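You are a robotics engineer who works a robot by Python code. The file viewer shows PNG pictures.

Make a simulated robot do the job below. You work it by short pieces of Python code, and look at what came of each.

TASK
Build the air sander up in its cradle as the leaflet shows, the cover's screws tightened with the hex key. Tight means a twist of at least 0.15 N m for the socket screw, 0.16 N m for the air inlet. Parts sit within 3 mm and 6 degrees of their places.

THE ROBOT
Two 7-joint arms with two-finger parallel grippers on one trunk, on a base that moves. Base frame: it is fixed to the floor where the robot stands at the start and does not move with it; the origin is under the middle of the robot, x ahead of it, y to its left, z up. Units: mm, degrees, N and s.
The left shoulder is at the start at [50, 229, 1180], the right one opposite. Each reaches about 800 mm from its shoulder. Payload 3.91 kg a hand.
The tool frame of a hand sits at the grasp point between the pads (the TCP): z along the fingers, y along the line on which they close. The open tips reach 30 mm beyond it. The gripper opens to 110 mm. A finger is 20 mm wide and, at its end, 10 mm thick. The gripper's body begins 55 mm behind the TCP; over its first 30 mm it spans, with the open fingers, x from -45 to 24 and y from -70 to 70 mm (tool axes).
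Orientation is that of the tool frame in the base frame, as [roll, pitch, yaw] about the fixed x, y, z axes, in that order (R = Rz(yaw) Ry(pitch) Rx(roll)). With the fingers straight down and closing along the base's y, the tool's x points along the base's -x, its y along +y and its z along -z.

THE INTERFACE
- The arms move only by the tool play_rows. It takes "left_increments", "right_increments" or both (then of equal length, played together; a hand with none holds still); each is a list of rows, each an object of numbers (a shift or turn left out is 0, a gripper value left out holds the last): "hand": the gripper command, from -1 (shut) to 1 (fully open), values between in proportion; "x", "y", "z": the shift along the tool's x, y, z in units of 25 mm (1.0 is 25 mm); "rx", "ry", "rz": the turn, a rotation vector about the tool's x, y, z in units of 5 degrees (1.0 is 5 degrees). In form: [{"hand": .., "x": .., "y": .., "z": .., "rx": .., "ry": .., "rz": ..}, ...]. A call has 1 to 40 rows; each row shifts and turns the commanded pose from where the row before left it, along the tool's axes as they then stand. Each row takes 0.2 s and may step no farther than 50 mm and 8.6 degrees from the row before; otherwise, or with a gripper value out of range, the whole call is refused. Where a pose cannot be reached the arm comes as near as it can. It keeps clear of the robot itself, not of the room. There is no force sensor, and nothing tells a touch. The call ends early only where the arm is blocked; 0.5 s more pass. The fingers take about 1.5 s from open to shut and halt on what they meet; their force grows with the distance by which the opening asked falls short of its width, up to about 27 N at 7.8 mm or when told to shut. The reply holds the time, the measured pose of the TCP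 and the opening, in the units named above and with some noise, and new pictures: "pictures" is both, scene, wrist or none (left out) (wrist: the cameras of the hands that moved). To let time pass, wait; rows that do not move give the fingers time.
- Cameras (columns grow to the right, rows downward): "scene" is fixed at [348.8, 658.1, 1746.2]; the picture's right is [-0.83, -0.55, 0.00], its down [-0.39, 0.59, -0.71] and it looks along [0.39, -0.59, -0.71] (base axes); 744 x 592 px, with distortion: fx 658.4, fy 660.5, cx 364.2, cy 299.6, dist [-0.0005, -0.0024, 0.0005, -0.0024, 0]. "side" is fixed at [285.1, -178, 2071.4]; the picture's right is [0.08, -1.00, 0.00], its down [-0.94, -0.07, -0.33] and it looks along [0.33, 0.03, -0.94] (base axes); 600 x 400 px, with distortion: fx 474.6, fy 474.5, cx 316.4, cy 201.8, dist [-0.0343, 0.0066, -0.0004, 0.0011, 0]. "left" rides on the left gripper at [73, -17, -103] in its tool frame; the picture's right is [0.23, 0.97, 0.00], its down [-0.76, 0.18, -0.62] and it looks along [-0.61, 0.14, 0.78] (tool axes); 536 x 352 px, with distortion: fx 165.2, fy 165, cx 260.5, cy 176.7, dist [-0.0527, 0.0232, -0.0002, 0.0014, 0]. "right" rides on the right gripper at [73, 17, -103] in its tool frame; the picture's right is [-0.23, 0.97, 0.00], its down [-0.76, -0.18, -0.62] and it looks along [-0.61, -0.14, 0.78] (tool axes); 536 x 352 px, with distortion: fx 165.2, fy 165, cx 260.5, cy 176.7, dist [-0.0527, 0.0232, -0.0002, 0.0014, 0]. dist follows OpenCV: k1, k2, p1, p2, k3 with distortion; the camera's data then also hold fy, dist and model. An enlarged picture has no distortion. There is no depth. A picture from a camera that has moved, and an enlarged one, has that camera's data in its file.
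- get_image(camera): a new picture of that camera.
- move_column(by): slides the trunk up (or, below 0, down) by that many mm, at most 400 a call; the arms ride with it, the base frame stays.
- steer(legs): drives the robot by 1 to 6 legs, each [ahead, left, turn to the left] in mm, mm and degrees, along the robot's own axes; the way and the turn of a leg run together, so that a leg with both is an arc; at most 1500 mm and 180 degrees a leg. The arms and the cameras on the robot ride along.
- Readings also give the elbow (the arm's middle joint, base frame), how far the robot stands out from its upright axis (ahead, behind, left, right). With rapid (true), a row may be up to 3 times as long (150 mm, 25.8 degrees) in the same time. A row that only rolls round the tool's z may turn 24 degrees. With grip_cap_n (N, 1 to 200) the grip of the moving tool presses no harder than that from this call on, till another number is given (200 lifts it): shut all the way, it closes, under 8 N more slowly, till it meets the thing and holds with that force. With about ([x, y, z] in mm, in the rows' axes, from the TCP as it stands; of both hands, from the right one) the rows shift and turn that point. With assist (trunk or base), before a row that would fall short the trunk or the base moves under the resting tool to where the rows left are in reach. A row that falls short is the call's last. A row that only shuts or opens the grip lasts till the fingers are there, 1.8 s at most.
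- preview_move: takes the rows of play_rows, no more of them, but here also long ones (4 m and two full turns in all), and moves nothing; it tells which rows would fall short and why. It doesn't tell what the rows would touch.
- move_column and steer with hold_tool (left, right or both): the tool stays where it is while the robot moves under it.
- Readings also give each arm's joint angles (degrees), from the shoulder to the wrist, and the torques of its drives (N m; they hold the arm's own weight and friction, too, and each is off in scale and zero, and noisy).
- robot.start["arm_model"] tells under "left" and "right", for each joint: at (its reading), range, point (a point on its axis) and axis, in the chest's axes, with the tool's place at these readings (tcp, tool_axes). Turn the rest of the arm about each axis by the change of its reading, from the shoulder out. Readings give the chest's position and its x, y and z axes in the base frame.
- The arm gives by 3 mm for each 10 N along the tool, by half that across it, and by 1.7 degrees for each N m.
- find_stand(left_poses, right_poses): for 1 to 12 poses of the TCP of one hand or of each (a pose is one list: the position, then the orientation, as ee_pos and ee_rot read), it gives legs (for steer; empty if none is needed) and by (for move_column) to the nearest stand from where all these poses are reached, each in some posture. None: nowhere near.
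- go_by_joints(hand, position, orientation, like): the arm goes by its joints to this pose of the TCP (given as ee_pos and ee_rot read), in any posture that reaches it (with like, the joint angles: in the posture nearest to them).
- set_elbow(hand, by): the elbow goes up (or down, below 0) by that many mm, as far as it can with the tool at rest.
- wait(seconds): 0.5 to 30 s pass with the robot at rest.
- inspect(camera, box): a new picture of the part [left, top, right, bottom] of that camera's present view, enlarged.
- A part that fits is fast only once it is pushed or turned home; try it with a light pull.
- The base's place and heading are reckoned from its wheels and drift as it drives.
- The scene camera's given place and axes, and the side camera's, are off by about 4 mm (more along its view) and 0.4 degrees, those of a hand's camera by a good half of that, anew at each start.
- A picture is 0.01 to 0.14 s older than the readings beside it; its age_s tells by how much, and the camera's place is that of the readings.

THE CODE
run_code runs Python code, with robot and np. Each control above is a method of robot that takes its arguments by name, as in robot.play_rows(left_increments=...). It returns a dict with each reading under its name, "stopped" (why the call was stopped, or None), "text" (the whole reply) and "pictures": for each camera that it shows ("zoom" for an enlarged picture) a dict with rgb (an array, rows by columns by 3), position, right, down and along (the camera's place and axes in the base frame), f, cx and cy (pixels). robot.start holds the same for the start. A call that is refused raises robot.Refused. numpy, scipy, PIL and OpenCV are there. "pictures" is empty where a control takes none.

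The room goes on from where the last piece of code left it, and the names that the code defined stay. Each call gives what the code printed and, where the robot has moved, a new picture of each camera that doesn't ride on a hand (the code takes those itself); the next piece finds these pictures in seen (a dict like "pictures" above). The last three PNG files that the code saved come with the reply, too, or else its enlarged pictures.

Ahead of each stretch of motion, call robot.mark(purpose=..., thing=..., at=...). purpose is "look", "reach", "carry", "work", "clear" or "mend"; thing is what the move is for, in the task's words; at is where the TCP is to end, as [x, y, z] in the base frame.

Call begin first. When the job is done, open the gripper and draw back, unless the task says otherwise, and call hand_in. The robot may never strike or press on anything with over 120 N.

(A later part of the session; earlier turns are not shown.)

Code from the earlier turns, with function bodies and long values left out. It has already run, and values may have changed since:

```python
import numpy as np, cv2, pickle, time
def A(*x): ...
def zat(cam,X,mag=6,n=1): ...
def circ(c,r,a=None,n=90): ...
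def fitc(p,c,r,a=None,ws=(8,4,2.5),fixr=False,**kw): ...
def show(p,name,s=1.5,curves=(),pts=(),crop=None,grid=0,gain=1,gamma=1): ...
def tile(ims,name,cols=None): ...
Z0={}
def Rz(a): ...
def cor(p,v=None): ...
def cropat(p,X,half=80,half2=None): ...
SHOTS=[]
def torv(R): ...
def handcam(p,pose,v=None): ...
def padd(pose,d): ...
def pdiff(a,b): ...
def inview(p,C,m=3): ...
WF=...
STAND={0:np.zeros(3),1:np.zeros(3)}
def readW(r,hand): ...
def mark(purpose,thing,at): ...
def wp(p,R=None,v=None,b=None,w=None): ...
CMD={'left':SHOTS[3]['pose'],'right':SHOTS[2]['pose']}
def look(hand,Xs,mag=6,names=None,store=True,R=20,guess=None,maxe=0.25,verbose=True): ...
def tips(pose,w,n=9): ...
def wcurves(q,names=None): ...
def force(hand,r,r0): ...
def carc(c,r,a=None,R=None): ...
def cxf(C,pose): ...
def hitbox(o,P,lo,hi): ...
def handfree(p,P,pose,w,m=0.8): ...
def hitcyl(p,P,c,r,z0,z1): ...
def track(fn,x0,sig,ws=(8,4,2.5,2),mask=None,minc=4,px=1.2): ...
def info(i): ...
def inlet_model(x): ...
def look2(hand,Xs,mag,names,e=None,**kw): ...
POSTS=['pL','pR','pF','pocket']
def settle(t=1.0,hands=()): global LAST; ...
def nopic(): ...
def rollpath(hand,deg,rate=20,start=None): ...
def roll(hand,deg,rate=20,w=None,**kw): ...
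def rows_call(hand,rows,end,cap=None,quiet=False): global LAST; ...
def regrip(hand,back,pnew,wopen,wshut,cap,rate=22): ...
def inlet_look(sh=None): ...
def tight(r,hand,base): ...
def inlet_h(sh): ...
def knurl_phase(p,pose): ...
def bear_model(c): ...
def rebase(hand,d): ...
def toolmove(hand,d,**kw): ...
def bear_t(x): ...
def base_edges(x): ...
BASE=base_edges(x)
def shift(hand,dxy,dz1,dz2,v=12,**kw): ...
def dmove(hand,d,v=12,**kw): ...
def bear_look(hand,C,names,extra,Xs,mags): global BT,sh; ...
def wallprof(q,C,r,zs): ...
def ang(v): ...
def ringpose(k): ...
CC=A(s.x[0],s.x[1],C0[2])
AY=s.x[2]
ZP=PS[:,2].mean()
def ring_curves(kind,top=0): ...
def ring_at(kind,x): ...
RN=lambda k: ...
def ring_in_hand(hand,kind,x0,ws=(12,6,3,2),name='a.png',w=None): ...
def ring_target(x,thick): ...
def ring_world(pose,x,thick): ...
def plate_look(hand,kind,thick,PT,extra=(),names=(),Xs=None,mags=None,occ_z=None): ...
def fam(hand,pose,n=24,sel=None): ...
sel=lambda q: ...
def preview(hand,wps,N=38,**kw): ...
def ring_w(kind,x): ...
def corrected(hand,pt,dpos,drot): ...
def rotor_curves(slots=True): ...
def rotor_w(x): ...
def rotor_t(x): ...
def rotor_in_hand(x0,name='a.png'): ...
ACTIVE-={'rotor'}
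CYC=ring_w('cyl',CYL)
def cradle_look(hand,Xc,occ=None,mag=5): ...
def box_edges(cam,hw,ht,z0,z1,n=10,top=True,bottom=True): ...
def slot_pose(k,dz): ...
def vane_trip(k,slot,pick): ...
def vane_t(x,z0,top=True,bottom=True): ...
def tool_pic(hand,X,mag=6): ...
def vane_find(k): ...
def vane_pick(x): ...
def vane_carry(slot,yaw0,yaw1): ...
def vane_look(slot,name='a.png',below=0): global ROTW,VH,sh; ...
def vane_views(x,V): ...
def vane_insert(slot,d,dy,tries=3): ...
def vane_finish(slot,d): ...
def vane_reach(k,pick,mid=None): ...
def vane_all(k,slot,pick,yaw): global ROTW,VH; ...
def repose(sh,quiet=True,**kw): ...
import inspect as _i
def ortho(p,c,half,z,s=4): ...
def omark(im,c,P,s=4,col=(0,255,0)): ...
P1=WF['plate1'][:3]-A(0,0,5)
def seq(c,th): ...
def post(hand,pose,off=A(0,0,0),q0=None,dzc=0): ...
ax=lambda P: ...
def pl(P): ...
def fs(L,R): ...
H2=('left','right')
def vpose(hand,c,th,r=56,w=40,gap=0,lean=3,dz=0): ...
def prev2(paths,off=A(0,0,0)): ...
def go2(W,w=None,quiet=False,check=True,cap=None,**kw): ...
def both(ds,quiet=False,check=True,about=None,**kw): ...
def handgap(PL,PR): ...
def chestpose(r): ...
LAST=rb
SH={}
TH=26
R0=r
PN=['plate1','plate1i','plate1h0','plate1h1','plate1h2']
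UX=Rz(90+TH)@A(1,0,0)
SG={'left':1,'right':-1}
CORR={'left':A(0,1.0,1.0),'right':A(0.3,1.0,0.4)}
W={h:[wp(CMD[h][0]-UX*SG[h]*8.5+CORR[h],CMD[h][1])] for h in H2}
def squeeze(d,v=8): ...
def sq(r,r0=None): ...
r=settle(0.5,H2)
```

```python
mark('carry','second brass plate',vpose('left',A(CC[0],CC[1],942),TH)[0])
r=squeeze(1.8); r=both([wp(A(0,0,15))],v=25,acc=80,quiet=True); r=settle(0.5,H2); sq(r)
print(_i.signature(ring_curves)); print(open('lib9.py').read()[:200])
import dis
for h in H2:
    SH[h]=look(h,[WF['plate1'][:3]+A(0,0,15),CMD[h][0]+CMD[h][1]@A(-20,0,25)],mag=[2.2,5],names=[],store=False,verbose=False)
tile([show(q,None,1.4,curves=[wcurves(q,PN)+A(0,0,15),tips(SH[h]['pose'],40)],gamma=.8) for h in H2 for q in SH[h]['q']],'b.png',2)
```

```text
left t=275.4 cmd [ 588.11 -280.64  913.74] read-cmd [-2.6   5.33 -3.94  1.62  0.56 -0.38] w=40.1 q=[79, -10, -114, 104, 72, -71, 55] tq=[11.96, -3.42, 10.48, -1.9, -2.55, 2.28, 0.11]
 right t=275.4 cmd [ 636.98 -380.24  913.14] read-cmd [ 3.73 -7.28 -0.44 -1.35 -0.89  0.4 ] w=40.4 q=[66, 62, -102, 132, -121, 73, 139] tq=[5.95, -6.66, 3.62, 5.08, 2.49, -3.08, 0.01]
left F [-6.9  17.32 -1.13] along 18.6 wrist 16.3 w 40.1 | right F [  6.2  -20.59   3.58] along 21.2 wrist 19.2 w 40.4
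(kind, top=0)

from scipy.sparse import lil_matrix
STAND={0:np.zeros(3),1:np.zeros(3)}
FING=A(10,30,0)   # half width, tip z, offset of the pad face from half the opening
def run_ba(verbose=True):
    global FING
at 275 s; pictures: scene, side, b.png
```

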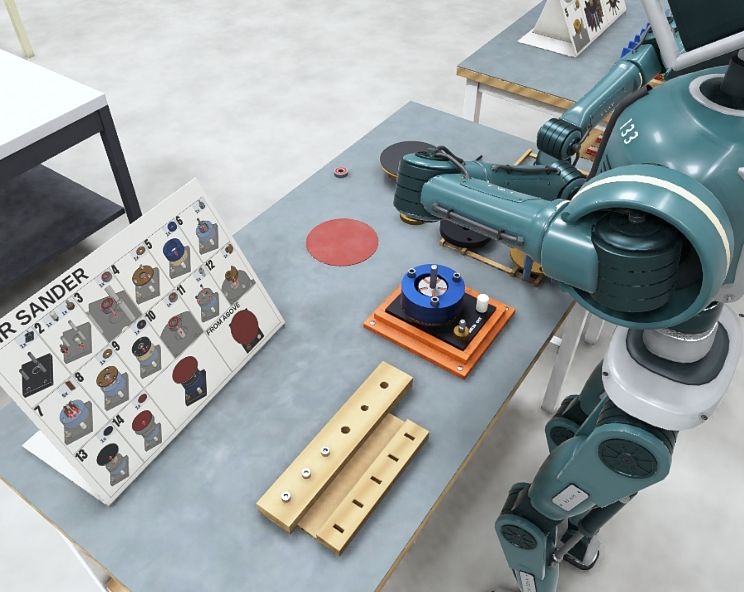

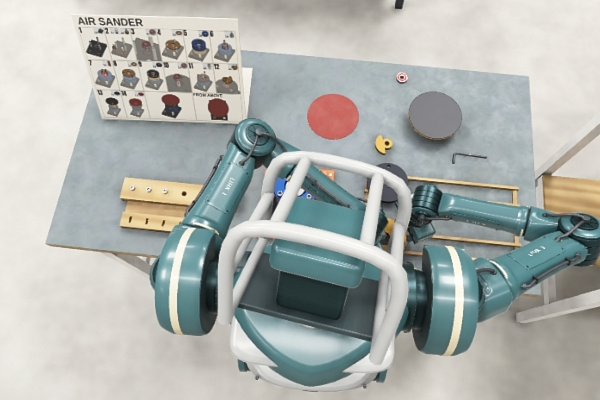

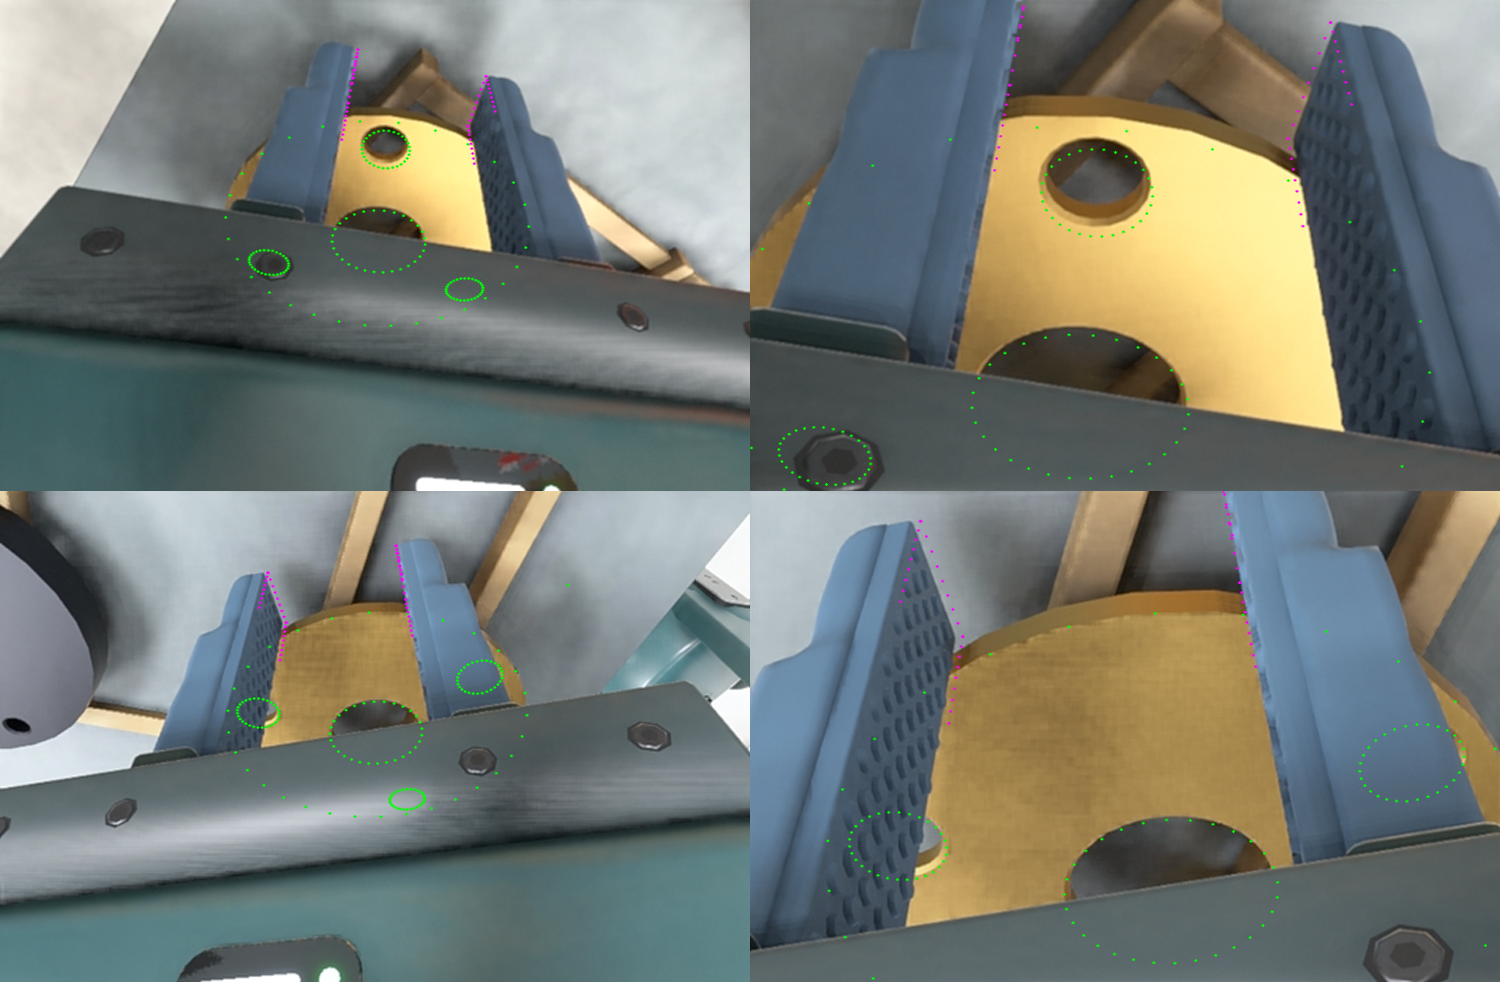

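```python
print(POSTS, np.shape(BASE), np.shape(CYC), sorted(ACTIVE))
print(np.array(BASE)[::6,:3] if not isinstance(BASE,dict) else BASE)
print(CYC[:3], len(SHOTS),[ (s['cam'],s['pose'][0].round().tolist()) for s in SHOTS[-12:]])
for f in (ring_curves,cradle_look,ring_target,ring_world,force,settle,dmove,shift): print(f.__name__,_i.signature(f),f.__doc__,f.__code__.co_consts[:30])
print(list(Z0))
pc=cor(zat('scene',CC+A(0,0,20),4)); show(pc,'a.png',1.6,curves=[np.array(BASE)[:,:3],CYC[:,:3]],grid=25)
```

```text
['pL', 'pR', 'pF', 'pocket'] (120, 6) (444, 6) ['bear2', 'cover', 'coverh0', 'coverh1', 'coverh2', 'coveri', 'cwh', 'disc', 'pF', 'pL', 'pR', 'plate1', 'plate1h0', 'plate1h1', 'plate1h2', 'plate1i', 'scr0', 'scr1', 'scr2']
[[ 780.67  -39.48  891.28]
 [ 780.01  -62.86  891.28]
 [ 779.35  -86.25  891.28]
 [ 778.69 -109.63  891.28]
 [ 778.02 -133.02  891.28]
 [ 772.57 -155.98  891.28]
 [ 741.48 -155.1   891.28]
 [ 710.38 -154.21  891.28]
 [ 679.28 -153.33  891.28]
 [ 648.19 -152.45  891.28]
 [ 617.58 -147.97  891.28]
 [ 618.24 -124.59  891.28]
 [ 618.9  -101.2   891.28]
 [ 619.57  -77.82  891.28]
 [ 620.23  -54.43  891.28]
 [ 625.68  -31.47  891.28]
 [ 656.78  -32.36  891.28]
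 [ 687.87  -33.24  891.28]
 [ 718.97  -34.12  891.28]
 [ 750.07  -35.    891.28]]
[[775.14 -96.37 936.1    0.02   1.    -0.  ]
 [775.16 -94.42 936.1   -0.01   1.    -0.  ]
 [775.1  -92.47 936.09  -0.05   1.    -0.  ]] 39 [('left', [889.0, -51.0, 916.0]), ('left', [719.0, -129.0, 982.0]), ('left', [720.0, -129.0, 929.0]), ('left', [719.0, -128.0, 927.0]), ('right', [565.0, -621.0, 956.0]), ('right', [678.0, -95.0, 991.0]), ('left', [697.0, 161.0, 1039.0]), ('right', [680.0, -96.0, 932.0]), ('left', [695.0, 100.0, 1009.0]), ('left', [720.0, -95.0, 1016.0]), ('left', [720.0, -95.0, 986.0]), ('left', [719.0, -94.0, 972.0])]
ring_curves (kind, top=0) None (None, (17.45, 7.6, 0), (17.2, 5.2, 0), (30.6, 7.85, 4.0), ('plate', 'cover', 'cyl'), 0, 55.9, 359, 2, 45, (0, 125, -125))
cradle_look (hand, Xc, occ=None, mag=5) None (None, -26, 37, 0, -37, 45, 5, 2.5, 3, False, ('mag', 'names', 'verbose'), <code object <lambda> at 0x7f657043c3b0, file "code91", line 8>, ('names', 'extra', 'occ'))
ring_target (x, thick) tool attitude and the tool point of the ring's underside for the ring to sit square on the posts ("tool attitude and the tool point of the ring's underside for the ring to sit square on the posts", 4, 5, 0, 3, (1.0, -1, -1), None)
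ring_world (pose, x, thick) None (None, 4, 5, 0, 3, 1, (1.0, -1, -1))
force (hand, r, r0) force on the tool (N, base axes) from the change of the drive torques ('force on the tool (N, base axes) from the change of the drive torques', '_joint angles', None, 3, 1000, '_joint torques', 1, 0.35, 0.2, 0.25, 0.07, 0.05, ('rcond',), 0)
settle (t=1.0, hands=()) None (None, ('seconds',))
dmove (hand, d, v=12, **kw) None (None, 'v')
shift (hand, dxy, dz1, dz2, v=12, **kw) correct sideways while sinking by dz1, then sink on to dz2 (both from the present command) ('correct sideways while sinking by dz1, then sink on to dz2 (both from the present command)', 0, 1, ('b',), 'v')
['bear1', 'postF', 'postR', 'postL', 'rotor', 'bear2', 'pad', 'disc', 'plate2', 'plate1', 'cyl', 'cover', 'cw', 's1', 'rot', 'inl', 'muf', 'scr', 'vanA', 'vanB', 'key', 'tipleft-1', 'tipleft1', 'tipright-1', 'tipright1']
at 275 s; pictures: a.png
```

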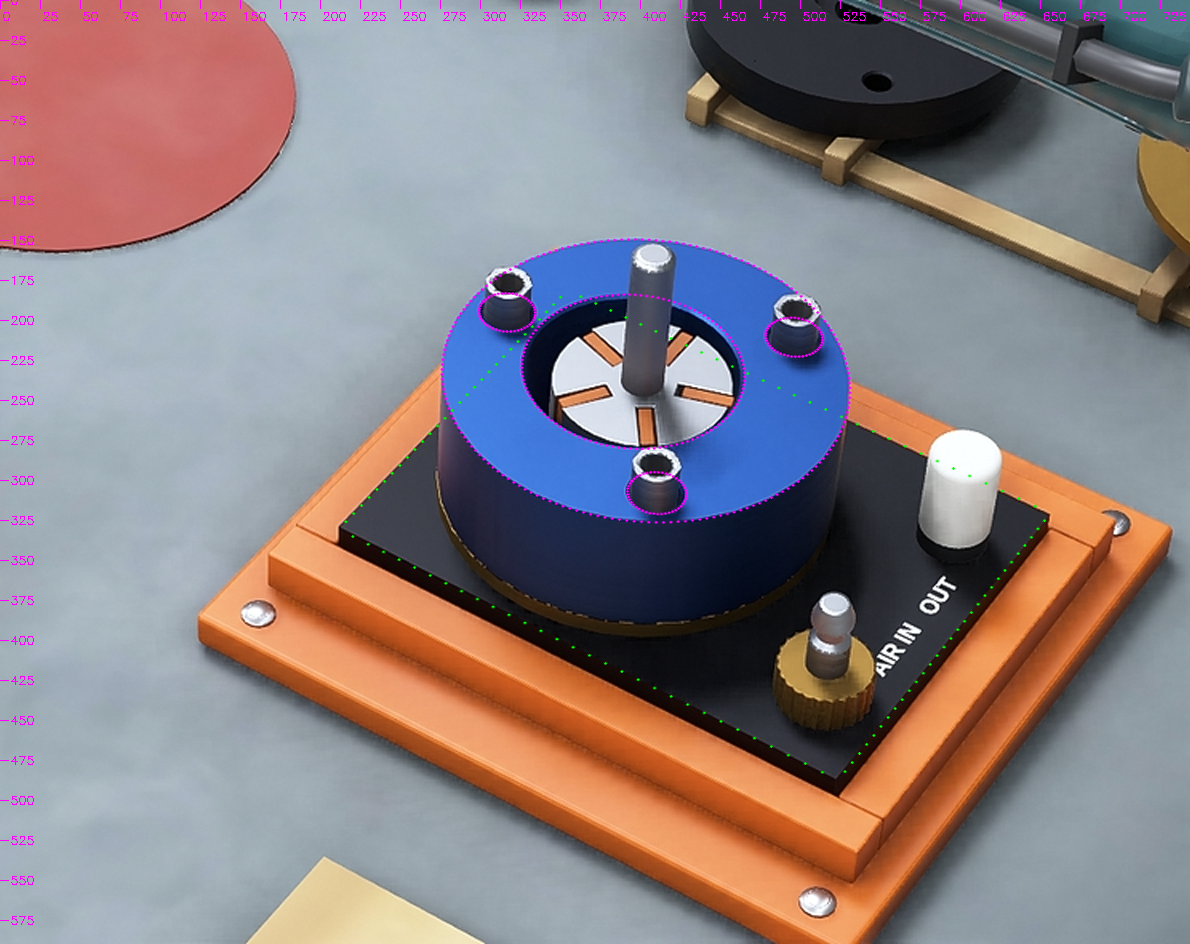

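```python
lib14='''
def part_curves(kind):
    ri,rh={'plate':(17.45,7.6),'cover':(17.15,5.15)}[kind]
    return np.vstack([carc((0,0,0),55.92,np.arange(0,360,2.)),carc((0,0,0),ri,np.arange(0,360,5.))]+[carc(Rz(a)@A(45,0,0),rh,np.arange(0,360,10.)) for a in(0,125,-125)])
def part_occ(q,C,pose,kind,m=0.4):
    th,ri,rh={'plate':(5,16.7,6.9),'cover':(15,7.4,4.4)}[kind]
    o=pose[1].T@(q['position']-pose[0]); Q=(C[:,:3]-pose[0])@pose[1]; d=Q-o; bad=np.zeros(len(C),bool); st=[]
    for z in np.linspace(0,-th,4):
        t=(z-o[2])/d[:,2]; P=o[:2]+d[:,:2]*t[:,None]; r=np.linalg.norm(P,axis=1); free=(r>56+m)|(r<ri-m)
        for a in(0,125,-125): free|=np.linalg.norm(P-(Rz(a)@A(45,0,0))[:2],axis=1)<rh-m
        bad|=~free&(t>0)&(t<1)
    return bad
def static_occ(q,C):
    b=np.any([hitcyl(q,C,WF[k],7,930,ZP-.3) for k in POSTS[:3]],0)&(C[:,2]<ZP-1)
    return b|hitcyl(q,C,CC,7.2,930,983)|(hitcyl(q,C,CC,56.5,891,935)&(C[:,2]<930))
def vlook(kind,guess,static,name='b.png',ws=(8,4,2.5,2),sig=(2,2,2,.5,.5,.7),fixed=True):
    """pose of the part held by both hands, from both hand cameras and the fixed ones"""
    PC=part_curves(kind); S={}
    for h in H2:
        P=readW(LAST,h); c=guess[0]; Xs=[P[0]+P[1]@A(-15,0,34),c,P[0]+P[1]@A(-45,42,30),P[0]+P[1]@A(-45,-42,30)]
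        S[h]=look(h,Xs,mag=[6,1.8,4,4],names=[],store=False,verbose=False)
    FP=[cor(zat(c,guess[0],6)) for c in (fixed if np.iterable(fixed) else [])]
    items=[]
    for k,h in enumerate(H2):
        for p in S[h]['ps']:
            q=handcam(p,S[h]['pose']); fr=lambda C:inview(q,C[:,:3])&np.all([handfree(q,C,S[g]['pose'],LAST[g+'_width'],1.5) for g in H2],0)
            C=cxf(PC,guess); a=PC[fr(C)&~(hitcyl(q,C,CC,7.5,930,983))]; b=static[fr(static)&~part_occ(q,static,guess,kind,1.0)&~static_occ(q,static)]
            items.append((k,p,a,b))
    def fn(x):
        G=padd(guess,x[:6]); out=[]
        for k,p,a,b in items:
            q=handcam(p,padd(S[H2[k]]['pose'],x[6+6*k:12+6*k])); out.append((q,np.vstack([cxf(a,G),b])))
        for q in FP:
            C=cxf(PC,G); out.append((q,C[np.all([handfree(q,cxf(PC,guess),S[g]['pose'],LAST[g+'_width'],1.5) for g in H2],0)]))
        return out
    x,i=track(fn,np.zeros(18),list(sig)+[1,1,1,.12,.12,.12]*2,ws)
    G=padd(guess,x[:6]); F=fn(x)
    for k,h in enumerate(H2): S[h]['pose']=padd(S[h]['pose'],x[6+6*k:12+6*k])
    tipz=[np.mean([(G[1].T@(S[h]['pose'][0]+S[h]['pose'][1]@A(-10,s*20,30)-G[0]))[2] for s in(-1,1)]) for h in H2]
    print(kind,'top',G[0],'-CC',G[0][:2]-CC[:2],'rot-AY',torv(G[1]@Rz(-AY)),'tips under top',np.round(tipz,1),'hands',x[6:9],x[12:15],{k:v for k,v in info(i).items() if k!='sd'},i['sd'][:6])
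    if name: tile([show(q,None,1.0,curves=[C[:,:3]] if len(C) else [],gamma=.75) for q,C in F[:8]],name,4)
    return G,S
'''
open('lib14.py','w').write(lib14); exec(lib14)
G=(WF['plate1'][:3]+A(0,0,13),Rz(-1.58))
STAT=np.vstack([CYC]+[carc(WF[k],WF[k][3]) for k in POSTS[:3]])
G,S=vlook('plate',G,np.vstack([carc(WF[k],WF[k][3]) for k in ('cover','coverh0','coverh1','coverh2')]),name=None)
d=A(CC[0],CC[1],ZP+5+6)-G[0]; print(d)
top=1006-G[0][2]
r=both([wp(A(0,0,top*.55),b=35),wp(A(d[0]*.25,d[1]*.25,top),b=50),wp(A(d[0],d[1],top),b=14),wp(d+A(0,0,15),v=45,b=3),wp(d,v=20)],v=90,acc=90,quiet=True); r=settle(0.6,H2)
G=(G[0]+d,G[1]); G,S=vlook('plate',G,STAT)
```

```text
plate top [ 611.75 -330.77  889.92] -CC [-107.47 -236.27] rot-AY [-0.31 -0.06 -0.04] tips under top [-9.5 -6.9] hands [ 0.3  -0.03 -0.68] [-0.61 -0.12  0.13] {'n': 524, 'good': 501, 'med': 0.2} [0.24 0.48 0.48 0.28 0.28 0.28]
[107.47 236.27  67.93]
 left t=282.1 cmd [695.58 -44.37 981.67] read-cmd [-1.84  5.24 -2.27  1.67  0.92 -0.29] w=40.8 q=[90, 41, -110, 126, 77, -72, 22] tq=[12.87, -4.12, 9.97, 0.74, -1.12, 3.67, 0.15]
 right t=282.1 cmd [ 744.46 -143.97  981.07] read-cmd [ 3.68 -7.07 -0.97 -1.26 -0.84  0.5 ] w=40.8 q=[78, 14, -94, 98, -102, 84, 149] tq=[13.37, -14.17, 7.46, 2.34, 2.04, -3.67, 0.12]
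plate top [720.32 -94.67 957.32] -CC [ 1.09 -0.18] rot-AY [0.07 0.52 0.07] tips under top [-8.9 -7.2] hands [ 0.24 -0.   -0.37] [ 0.63 -0.08 -0.76] {'n': 632, 'good': 587, 'med': 0.27} [0.14 0.18 0.1  0.28 0.23 0.19]
at 282 s; pictures: scene, side
```

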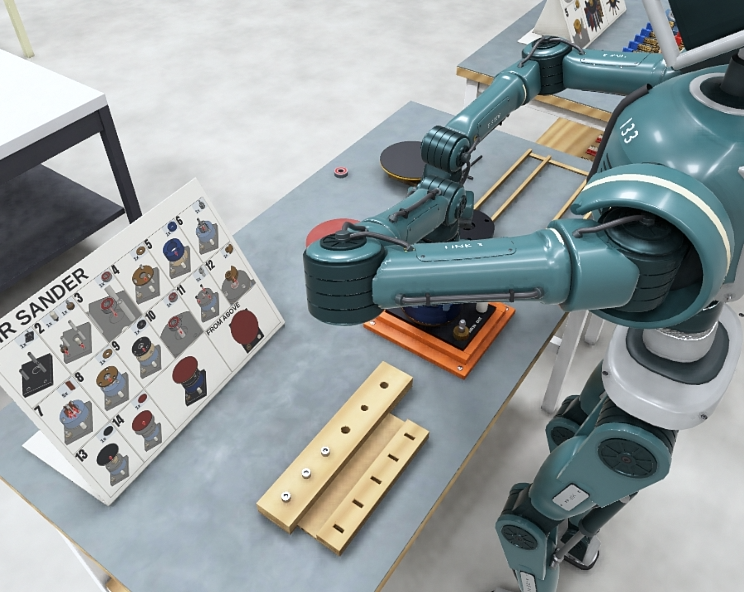

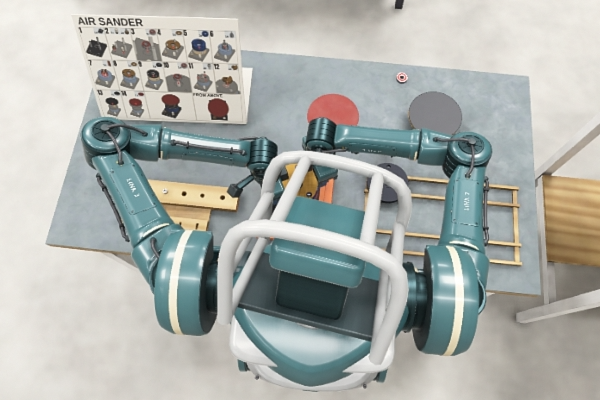

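```python
exec(open('lib14.py').read().replace("for q,C in F[:8]],name,4)","for q,C in [F[j] for j in (0,2,3,4,6,7)]],name,3)"))
G,S=vlook('plate',G,STAT,name='a.png')
```

```text
plate top [720.28 -94.59 957.35] -CC [ 1.05 -0.09] rot-AY [ 0.15  0.73 -0.01] tips under top [-9.1 -7. ] hands [ 0.36 -0.04 -0.44] [ 0.69 -0.11 -0.68] {'n': 639, 'good': 588, 'med': 0.28} [0.16 0.18 0.1  0.28 0.25 0.22]
at 282 s; pictures: a.png
```

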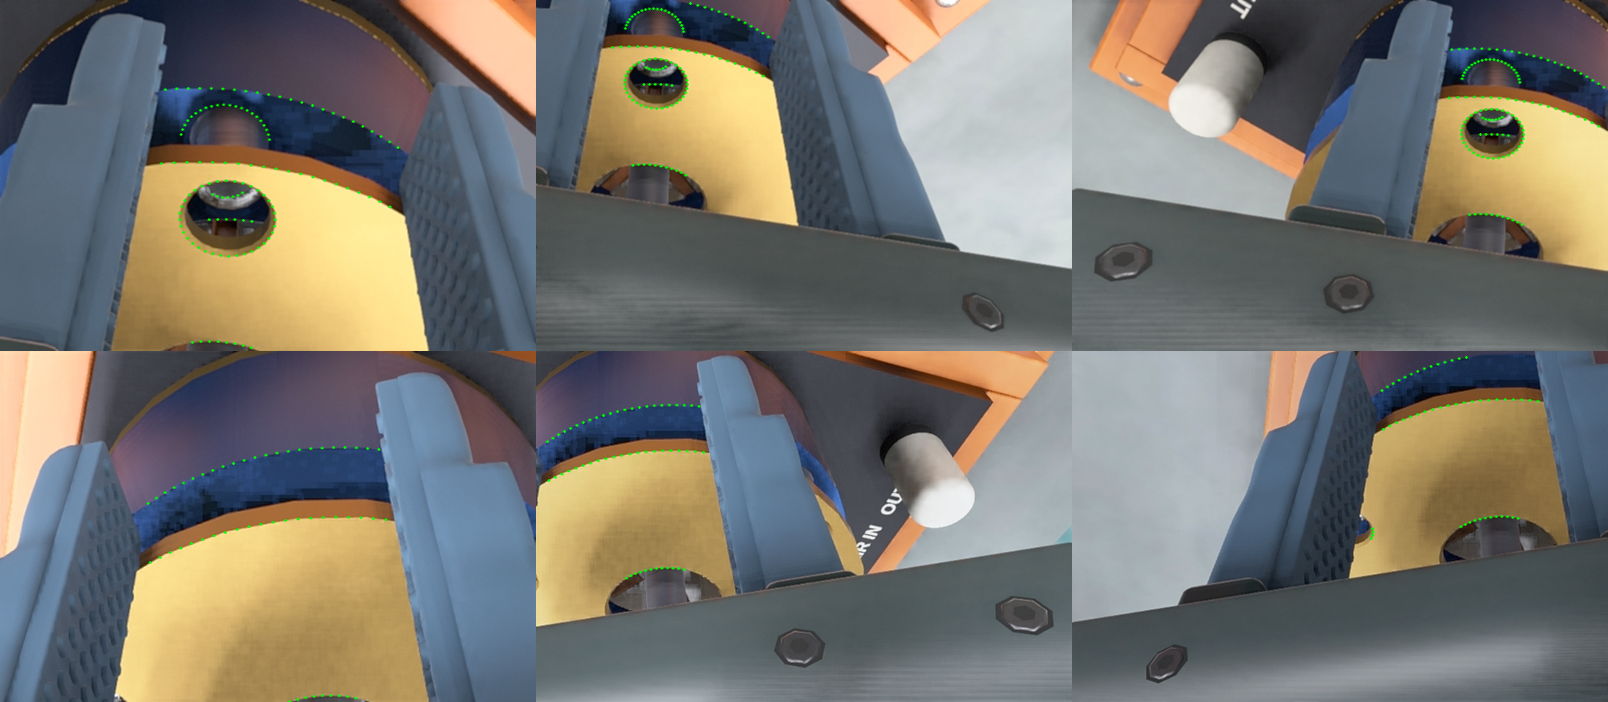

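```python
r0=LAST
r=both([wp(A(-1.1,0.1,-2.5),b=1),wp(A(-1.1,0.1,-10))],v=9,quiet=True); r=settle(0.5)
print([force(h,r,r0) for h in H2])
G=(G[0]+A(-1.1,0.1,-10),G[1]); G,S=vlook('plate',G,STAT,name='a.png')
```

```text
[array([-0.74,  1.43, -0.28]), array([ 2.71, -1.1 ,  1.01])]
plate top [718.73 -95.06 946.64] -CC [-0.49 -0.56] rot-AY [ 0.1   0.88 -0.26] tips under top [-8.2 -7.9] hands [ 0.1   0.51 -0.85] [ 0.95 -0.36  0.11] {'n': 610, 'good': 577, 'med': 0.3} [0.21 0.18 0.07 0.3  0.34 0.28]
at 284 s; pictures: scene, side, a.png
```

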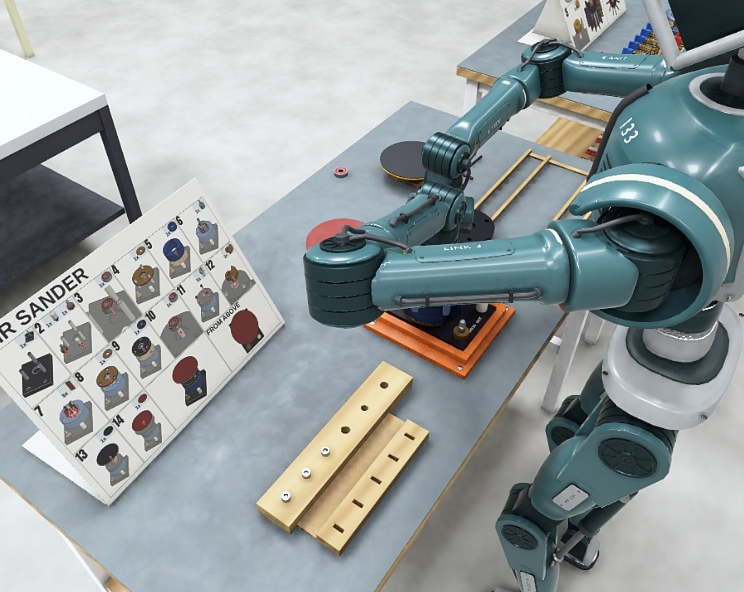

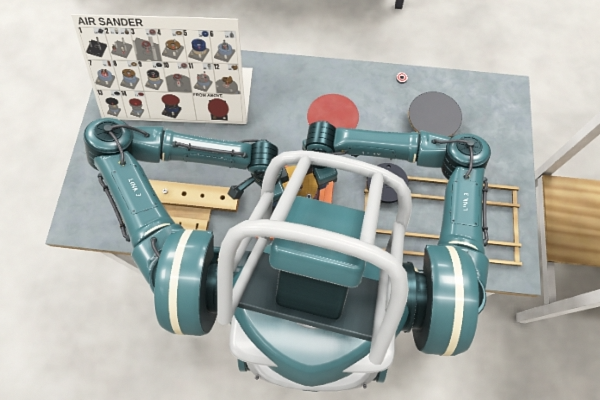

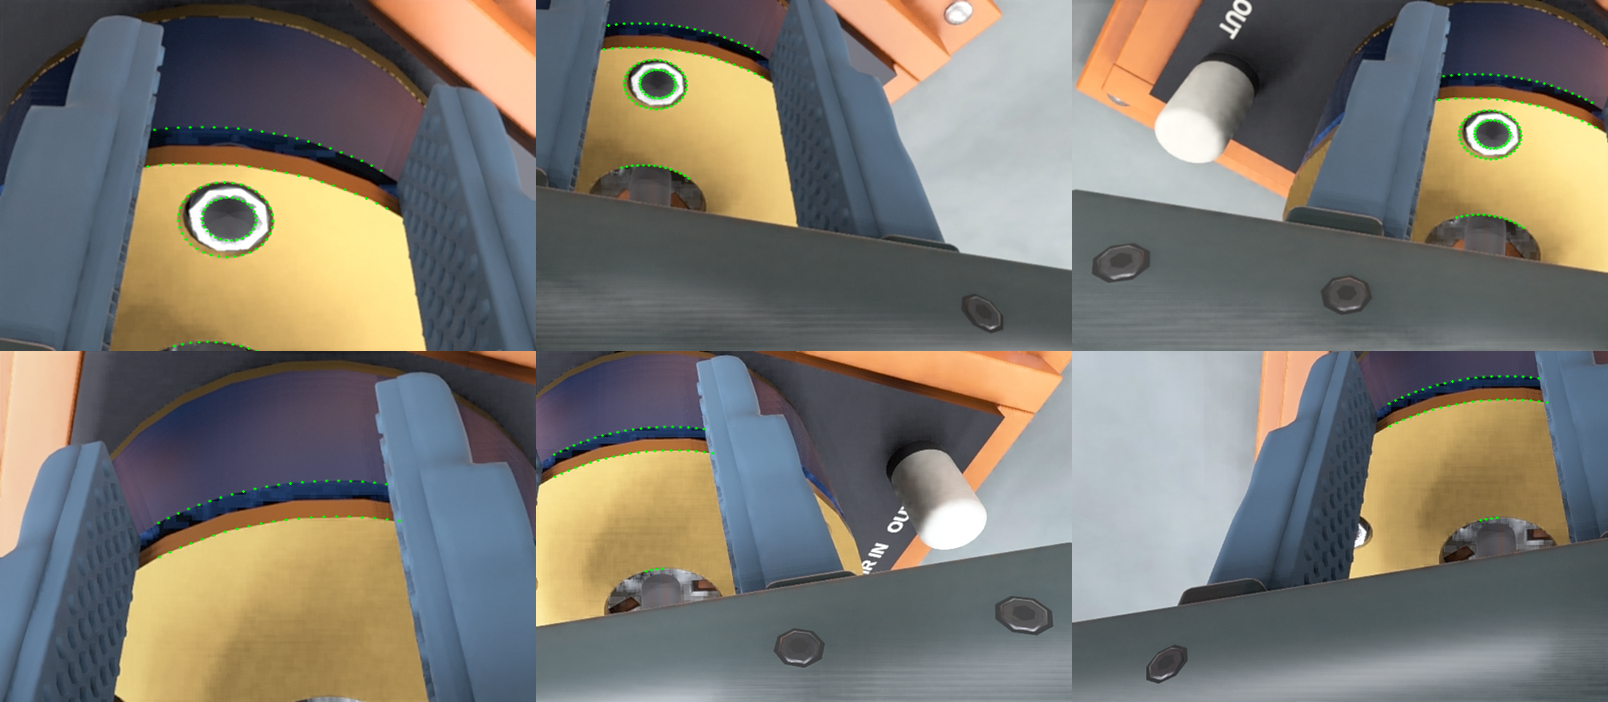

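```python
mark('clear','second brass plate',CMD['left'][0]+UX*16+A(0,0,60))
r=go2({h:[wp(CMD[h][0]+A(0,0,-1),CMD[h][1],b=.5),wp(CMD[h][0]+UX*SG[h]*16+A(0,0,-1),CMD[h][1])] for h in H2},v=14,quiet=True)
G,S=vlook('plate',(A(CC[0],CC[1],941.3),Rz(AY)),STAT,name='a.png')
for k in PN: ACTIVE.discard(k)
```

```text
plate top [718.31 -94.28 941.44] -CC [-0.91  0.21] rot-AY [ 0.18 -0.01 -0.37] tips under top [-0.3  1. ] hands [-0.87 -1.19 -0.27] [-0.85 -0.44 -0.14] {'n': 530, 'good': 500, 'med': 0.27} [0.3  0.41 0.51 0.27 0.2  0.2 ]
at 286 s; pictures: scene, side, a.png
```

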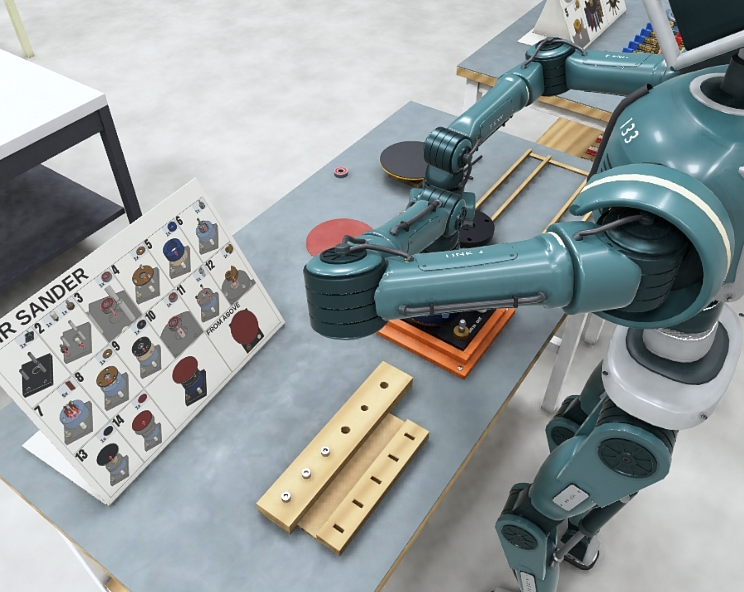

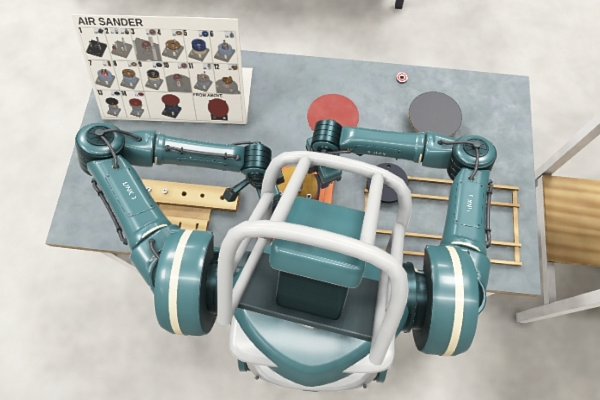

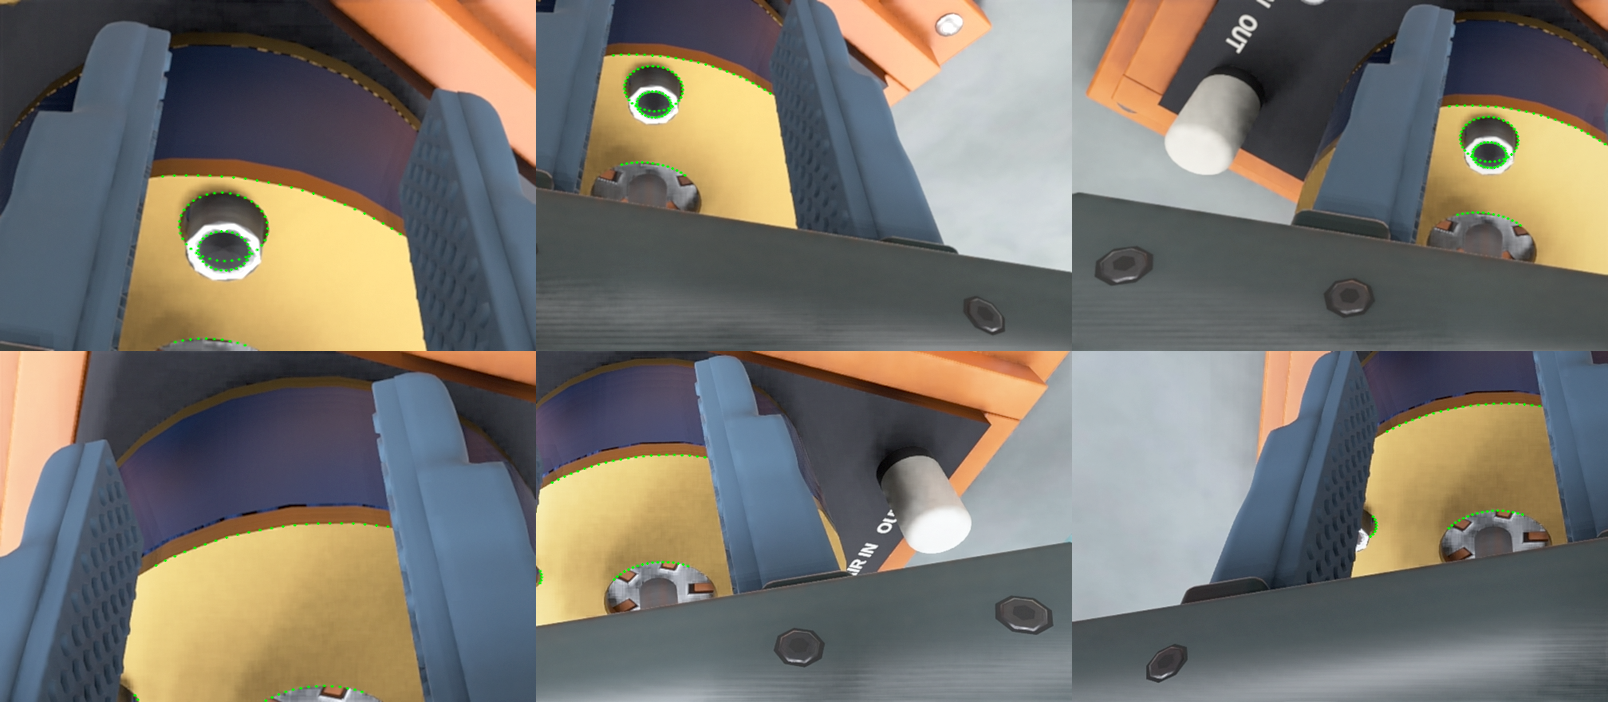

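```python
CV=WF['cover'][:3]-A(0,0,8.5)
mark('reach','cover',vpose('left',CV,TH)[0])
W={}
for h in H2:
    p,R=CMD[h]; e=vpose(h,CV,TH,gap=10,dz=35)
    W[h]=[wp(A(p[0],p[1],1040)+UX*SG[h]*3,R,v=110,b=22),wp(A(e[0][0],e[0][1],1040),e[1],b=70),wp(*e,b=12),wp(*vpose(h,CV,TH,gap=6,dz=14),v=50,b=4),wp(*vpose(h,CV,TH,gap=5),v=20)]
r=go2(W,v=160,acc=180,quiet=True); r=settle(0.5,H2); R0=r
CN=['cover','coveri','coverh0','coverh1','coverh2']
for h in H2:
    s=look(h,[WF['cover'][:3],CMD[h][0]+CMD[h][1]@A(-15,0,22)],mag=[2.2,5],names=[],store=False,verbose=False)
    SH[h]=repose(s,names=CN)
    print('  want-seen',pdiff(vpose(h,CV,TH,gap=5),s['pose']))
tile([show(q,None,1.4,curves=[wcurves(q,CN),tips(SH[h]['pose'],40)],gamma=.6) for h in H2 for q in SH[h]['q']],'b.png',2)
```

```text
left t=291.3 cmd [ 742.02 -274.25  903.93] read-cmd [ 0.39 -1.31 -0.43  0.31  0.04 -0.19] w=39.9 q=[79, -5, -110, 79, 81, -67, 24] tq=[12.83, -1.65, 4.83, 1.07, 0.05, 0.02, 0.08]
 right t=291.3 cmd [ 802.26 -397.76  903.93] read-cmd [ 0.21 -0.19  0.97  0.13 -0.27  0.49] w=40.0 q=[70, 49, -94, 97, -104, 71, 114] tq=[14.26, 1.25, 4.83, -0.13, 0.12, 0.26, -0.11]
  want-seen [-0.76 -0.11  0.7  -0.3  -0.05  0.23]
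  want-seen [ 0.07  0.52 -0.39 -0.13  0.25 -0.44]
at 291 s; pictures: scene, side, b.png
```

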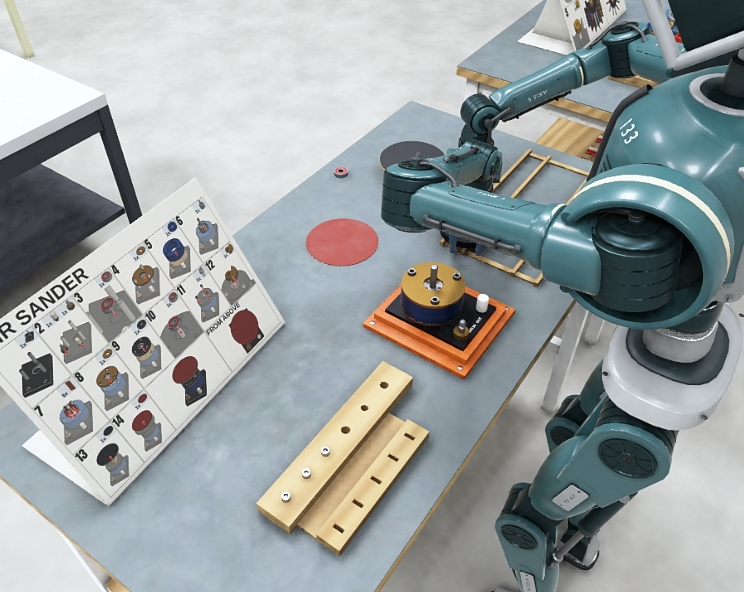

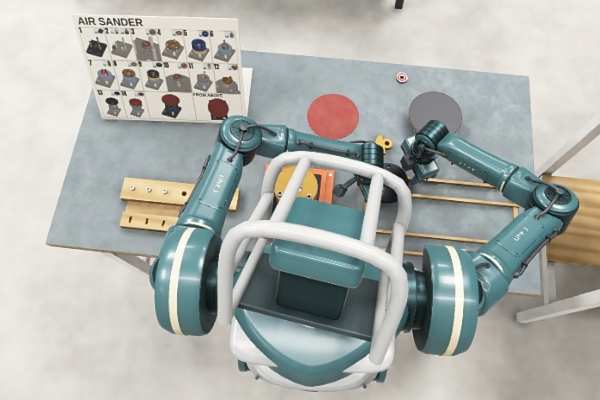

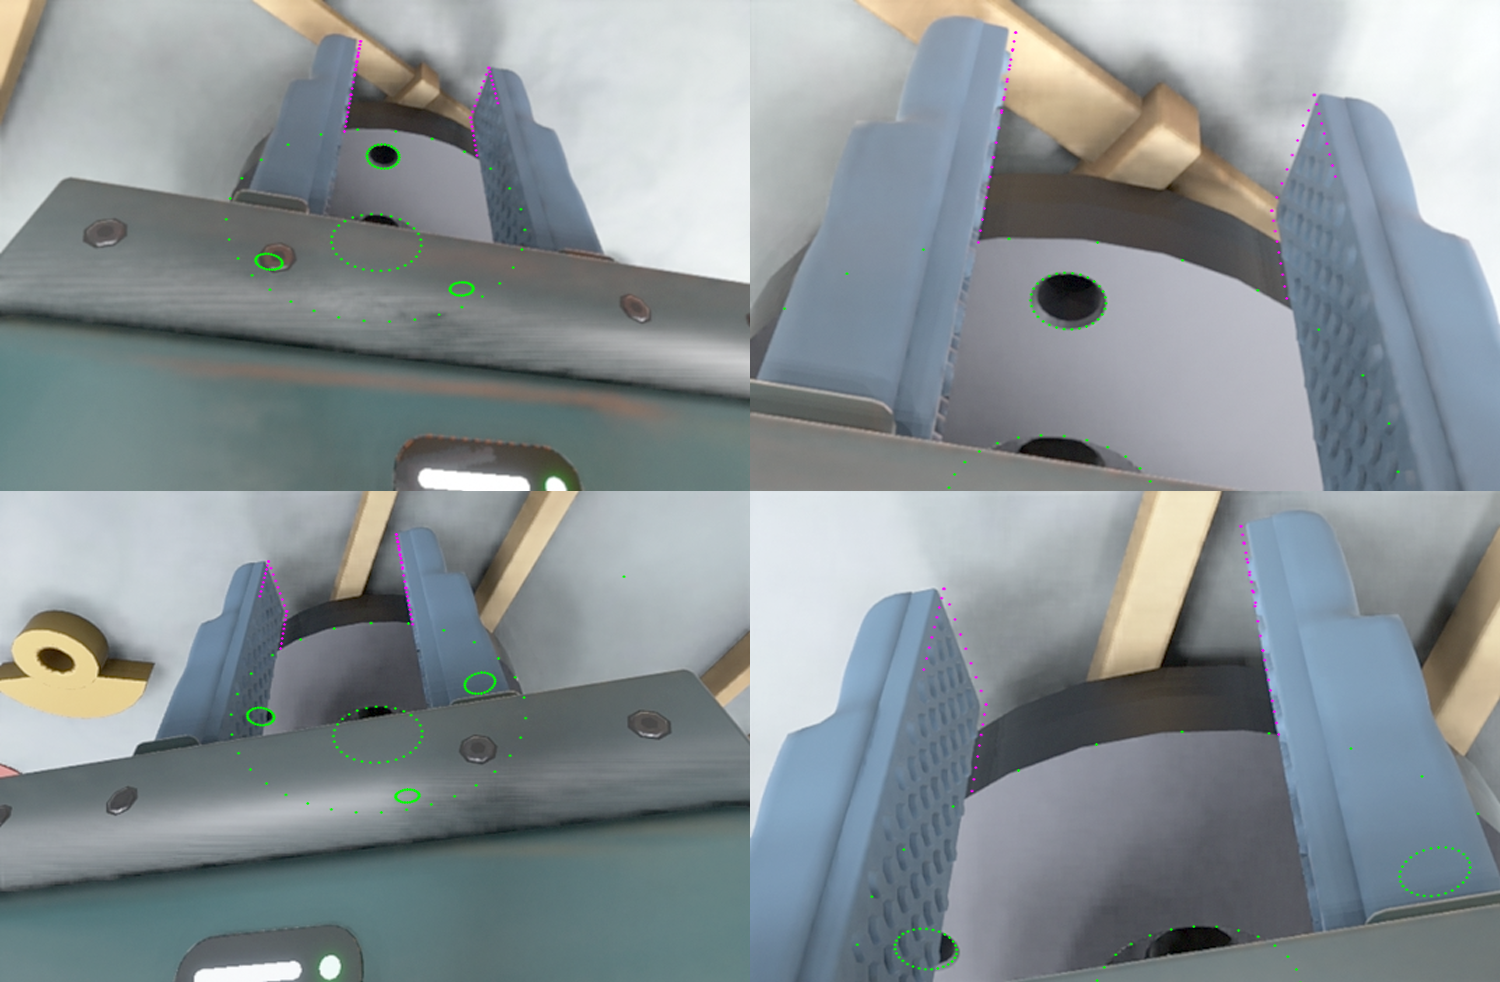

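```python
CWSHOT=look('right',[WF['cwh'][:3]+A(0,10,-4)],mag=[5],names=[],store=False,verbose=False,guess=SH['right']['pose'])
pc=cor(zat('scene',CC+A(0,0,65),6,n=3)); ps=cor(zat('side',CC+A(0,0,65),6,n=3))
PC=part_curves('plate'); G0=(A(CC[0],CC[1],941.3),Rz(AY))
x,i=track(lambda x:[(q,cxf(PC,padd(G0,x))) for q in (pc,ps)],np.zeros(6),[1,1,.3,.1,.1,.5],ws=(4,3,2),mask=lambda q,C:~static_occ(q,C)); print(x,info(i))
PL2=padd(G0,x); PLC=cxf(PC,PL2)
for q in (pc,ps): print([ (k,(fitc(q,WF[k][:3],WF[k][3],ws=(3,2))[0]-WF[k][:3]).round(2)) for k in POSTS[:3]])
tile([show(q,None,1.2,curves=[PLC[:,:3],circ(A(CC[0],CC[1],982),4.3,n=20)],grid=25) for q in (pc,ps)],'a.png')
tile([show(q,None,6,crop=cropat(q,A(CC[0],CC[1],976),50),curves=[circ(A(CC[0],CC[1],982),4.3,n=20),circ(A(CC[0],CC[1],980),6,n=20)],grid=10) for q in (pc,ps)],'b.png')
show(CWSHOT['q'][0],'c.png',1.8,curves=[wcurves(CWSHOT['q'][0],['cwh'])],grid=25)
```

```text
[-0.44  0.02 -0.02  0.12  0.07 -0.32] {'n': 437, 'good': 412, 'med': 0.29, 'sd': array([0.05, 0.06, 0.07, 0.05, 0.06, 0.1 ])}
[('pL', array([ 0.44, -0.04,  0.  ])), ('pR', array([-0.11,  0.01,  0.  ])), ('pF', array([ 0.18, -0.41,  0.  ]))]
[('pL', array([ 0.26, -0.04,  0.  ])), ('pR', array([-0.22,  0.04,  0.  ])), ('pF', array([0., 0., 0.]))]
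at 291 s; pictures: a.png, b.png, c.png
```

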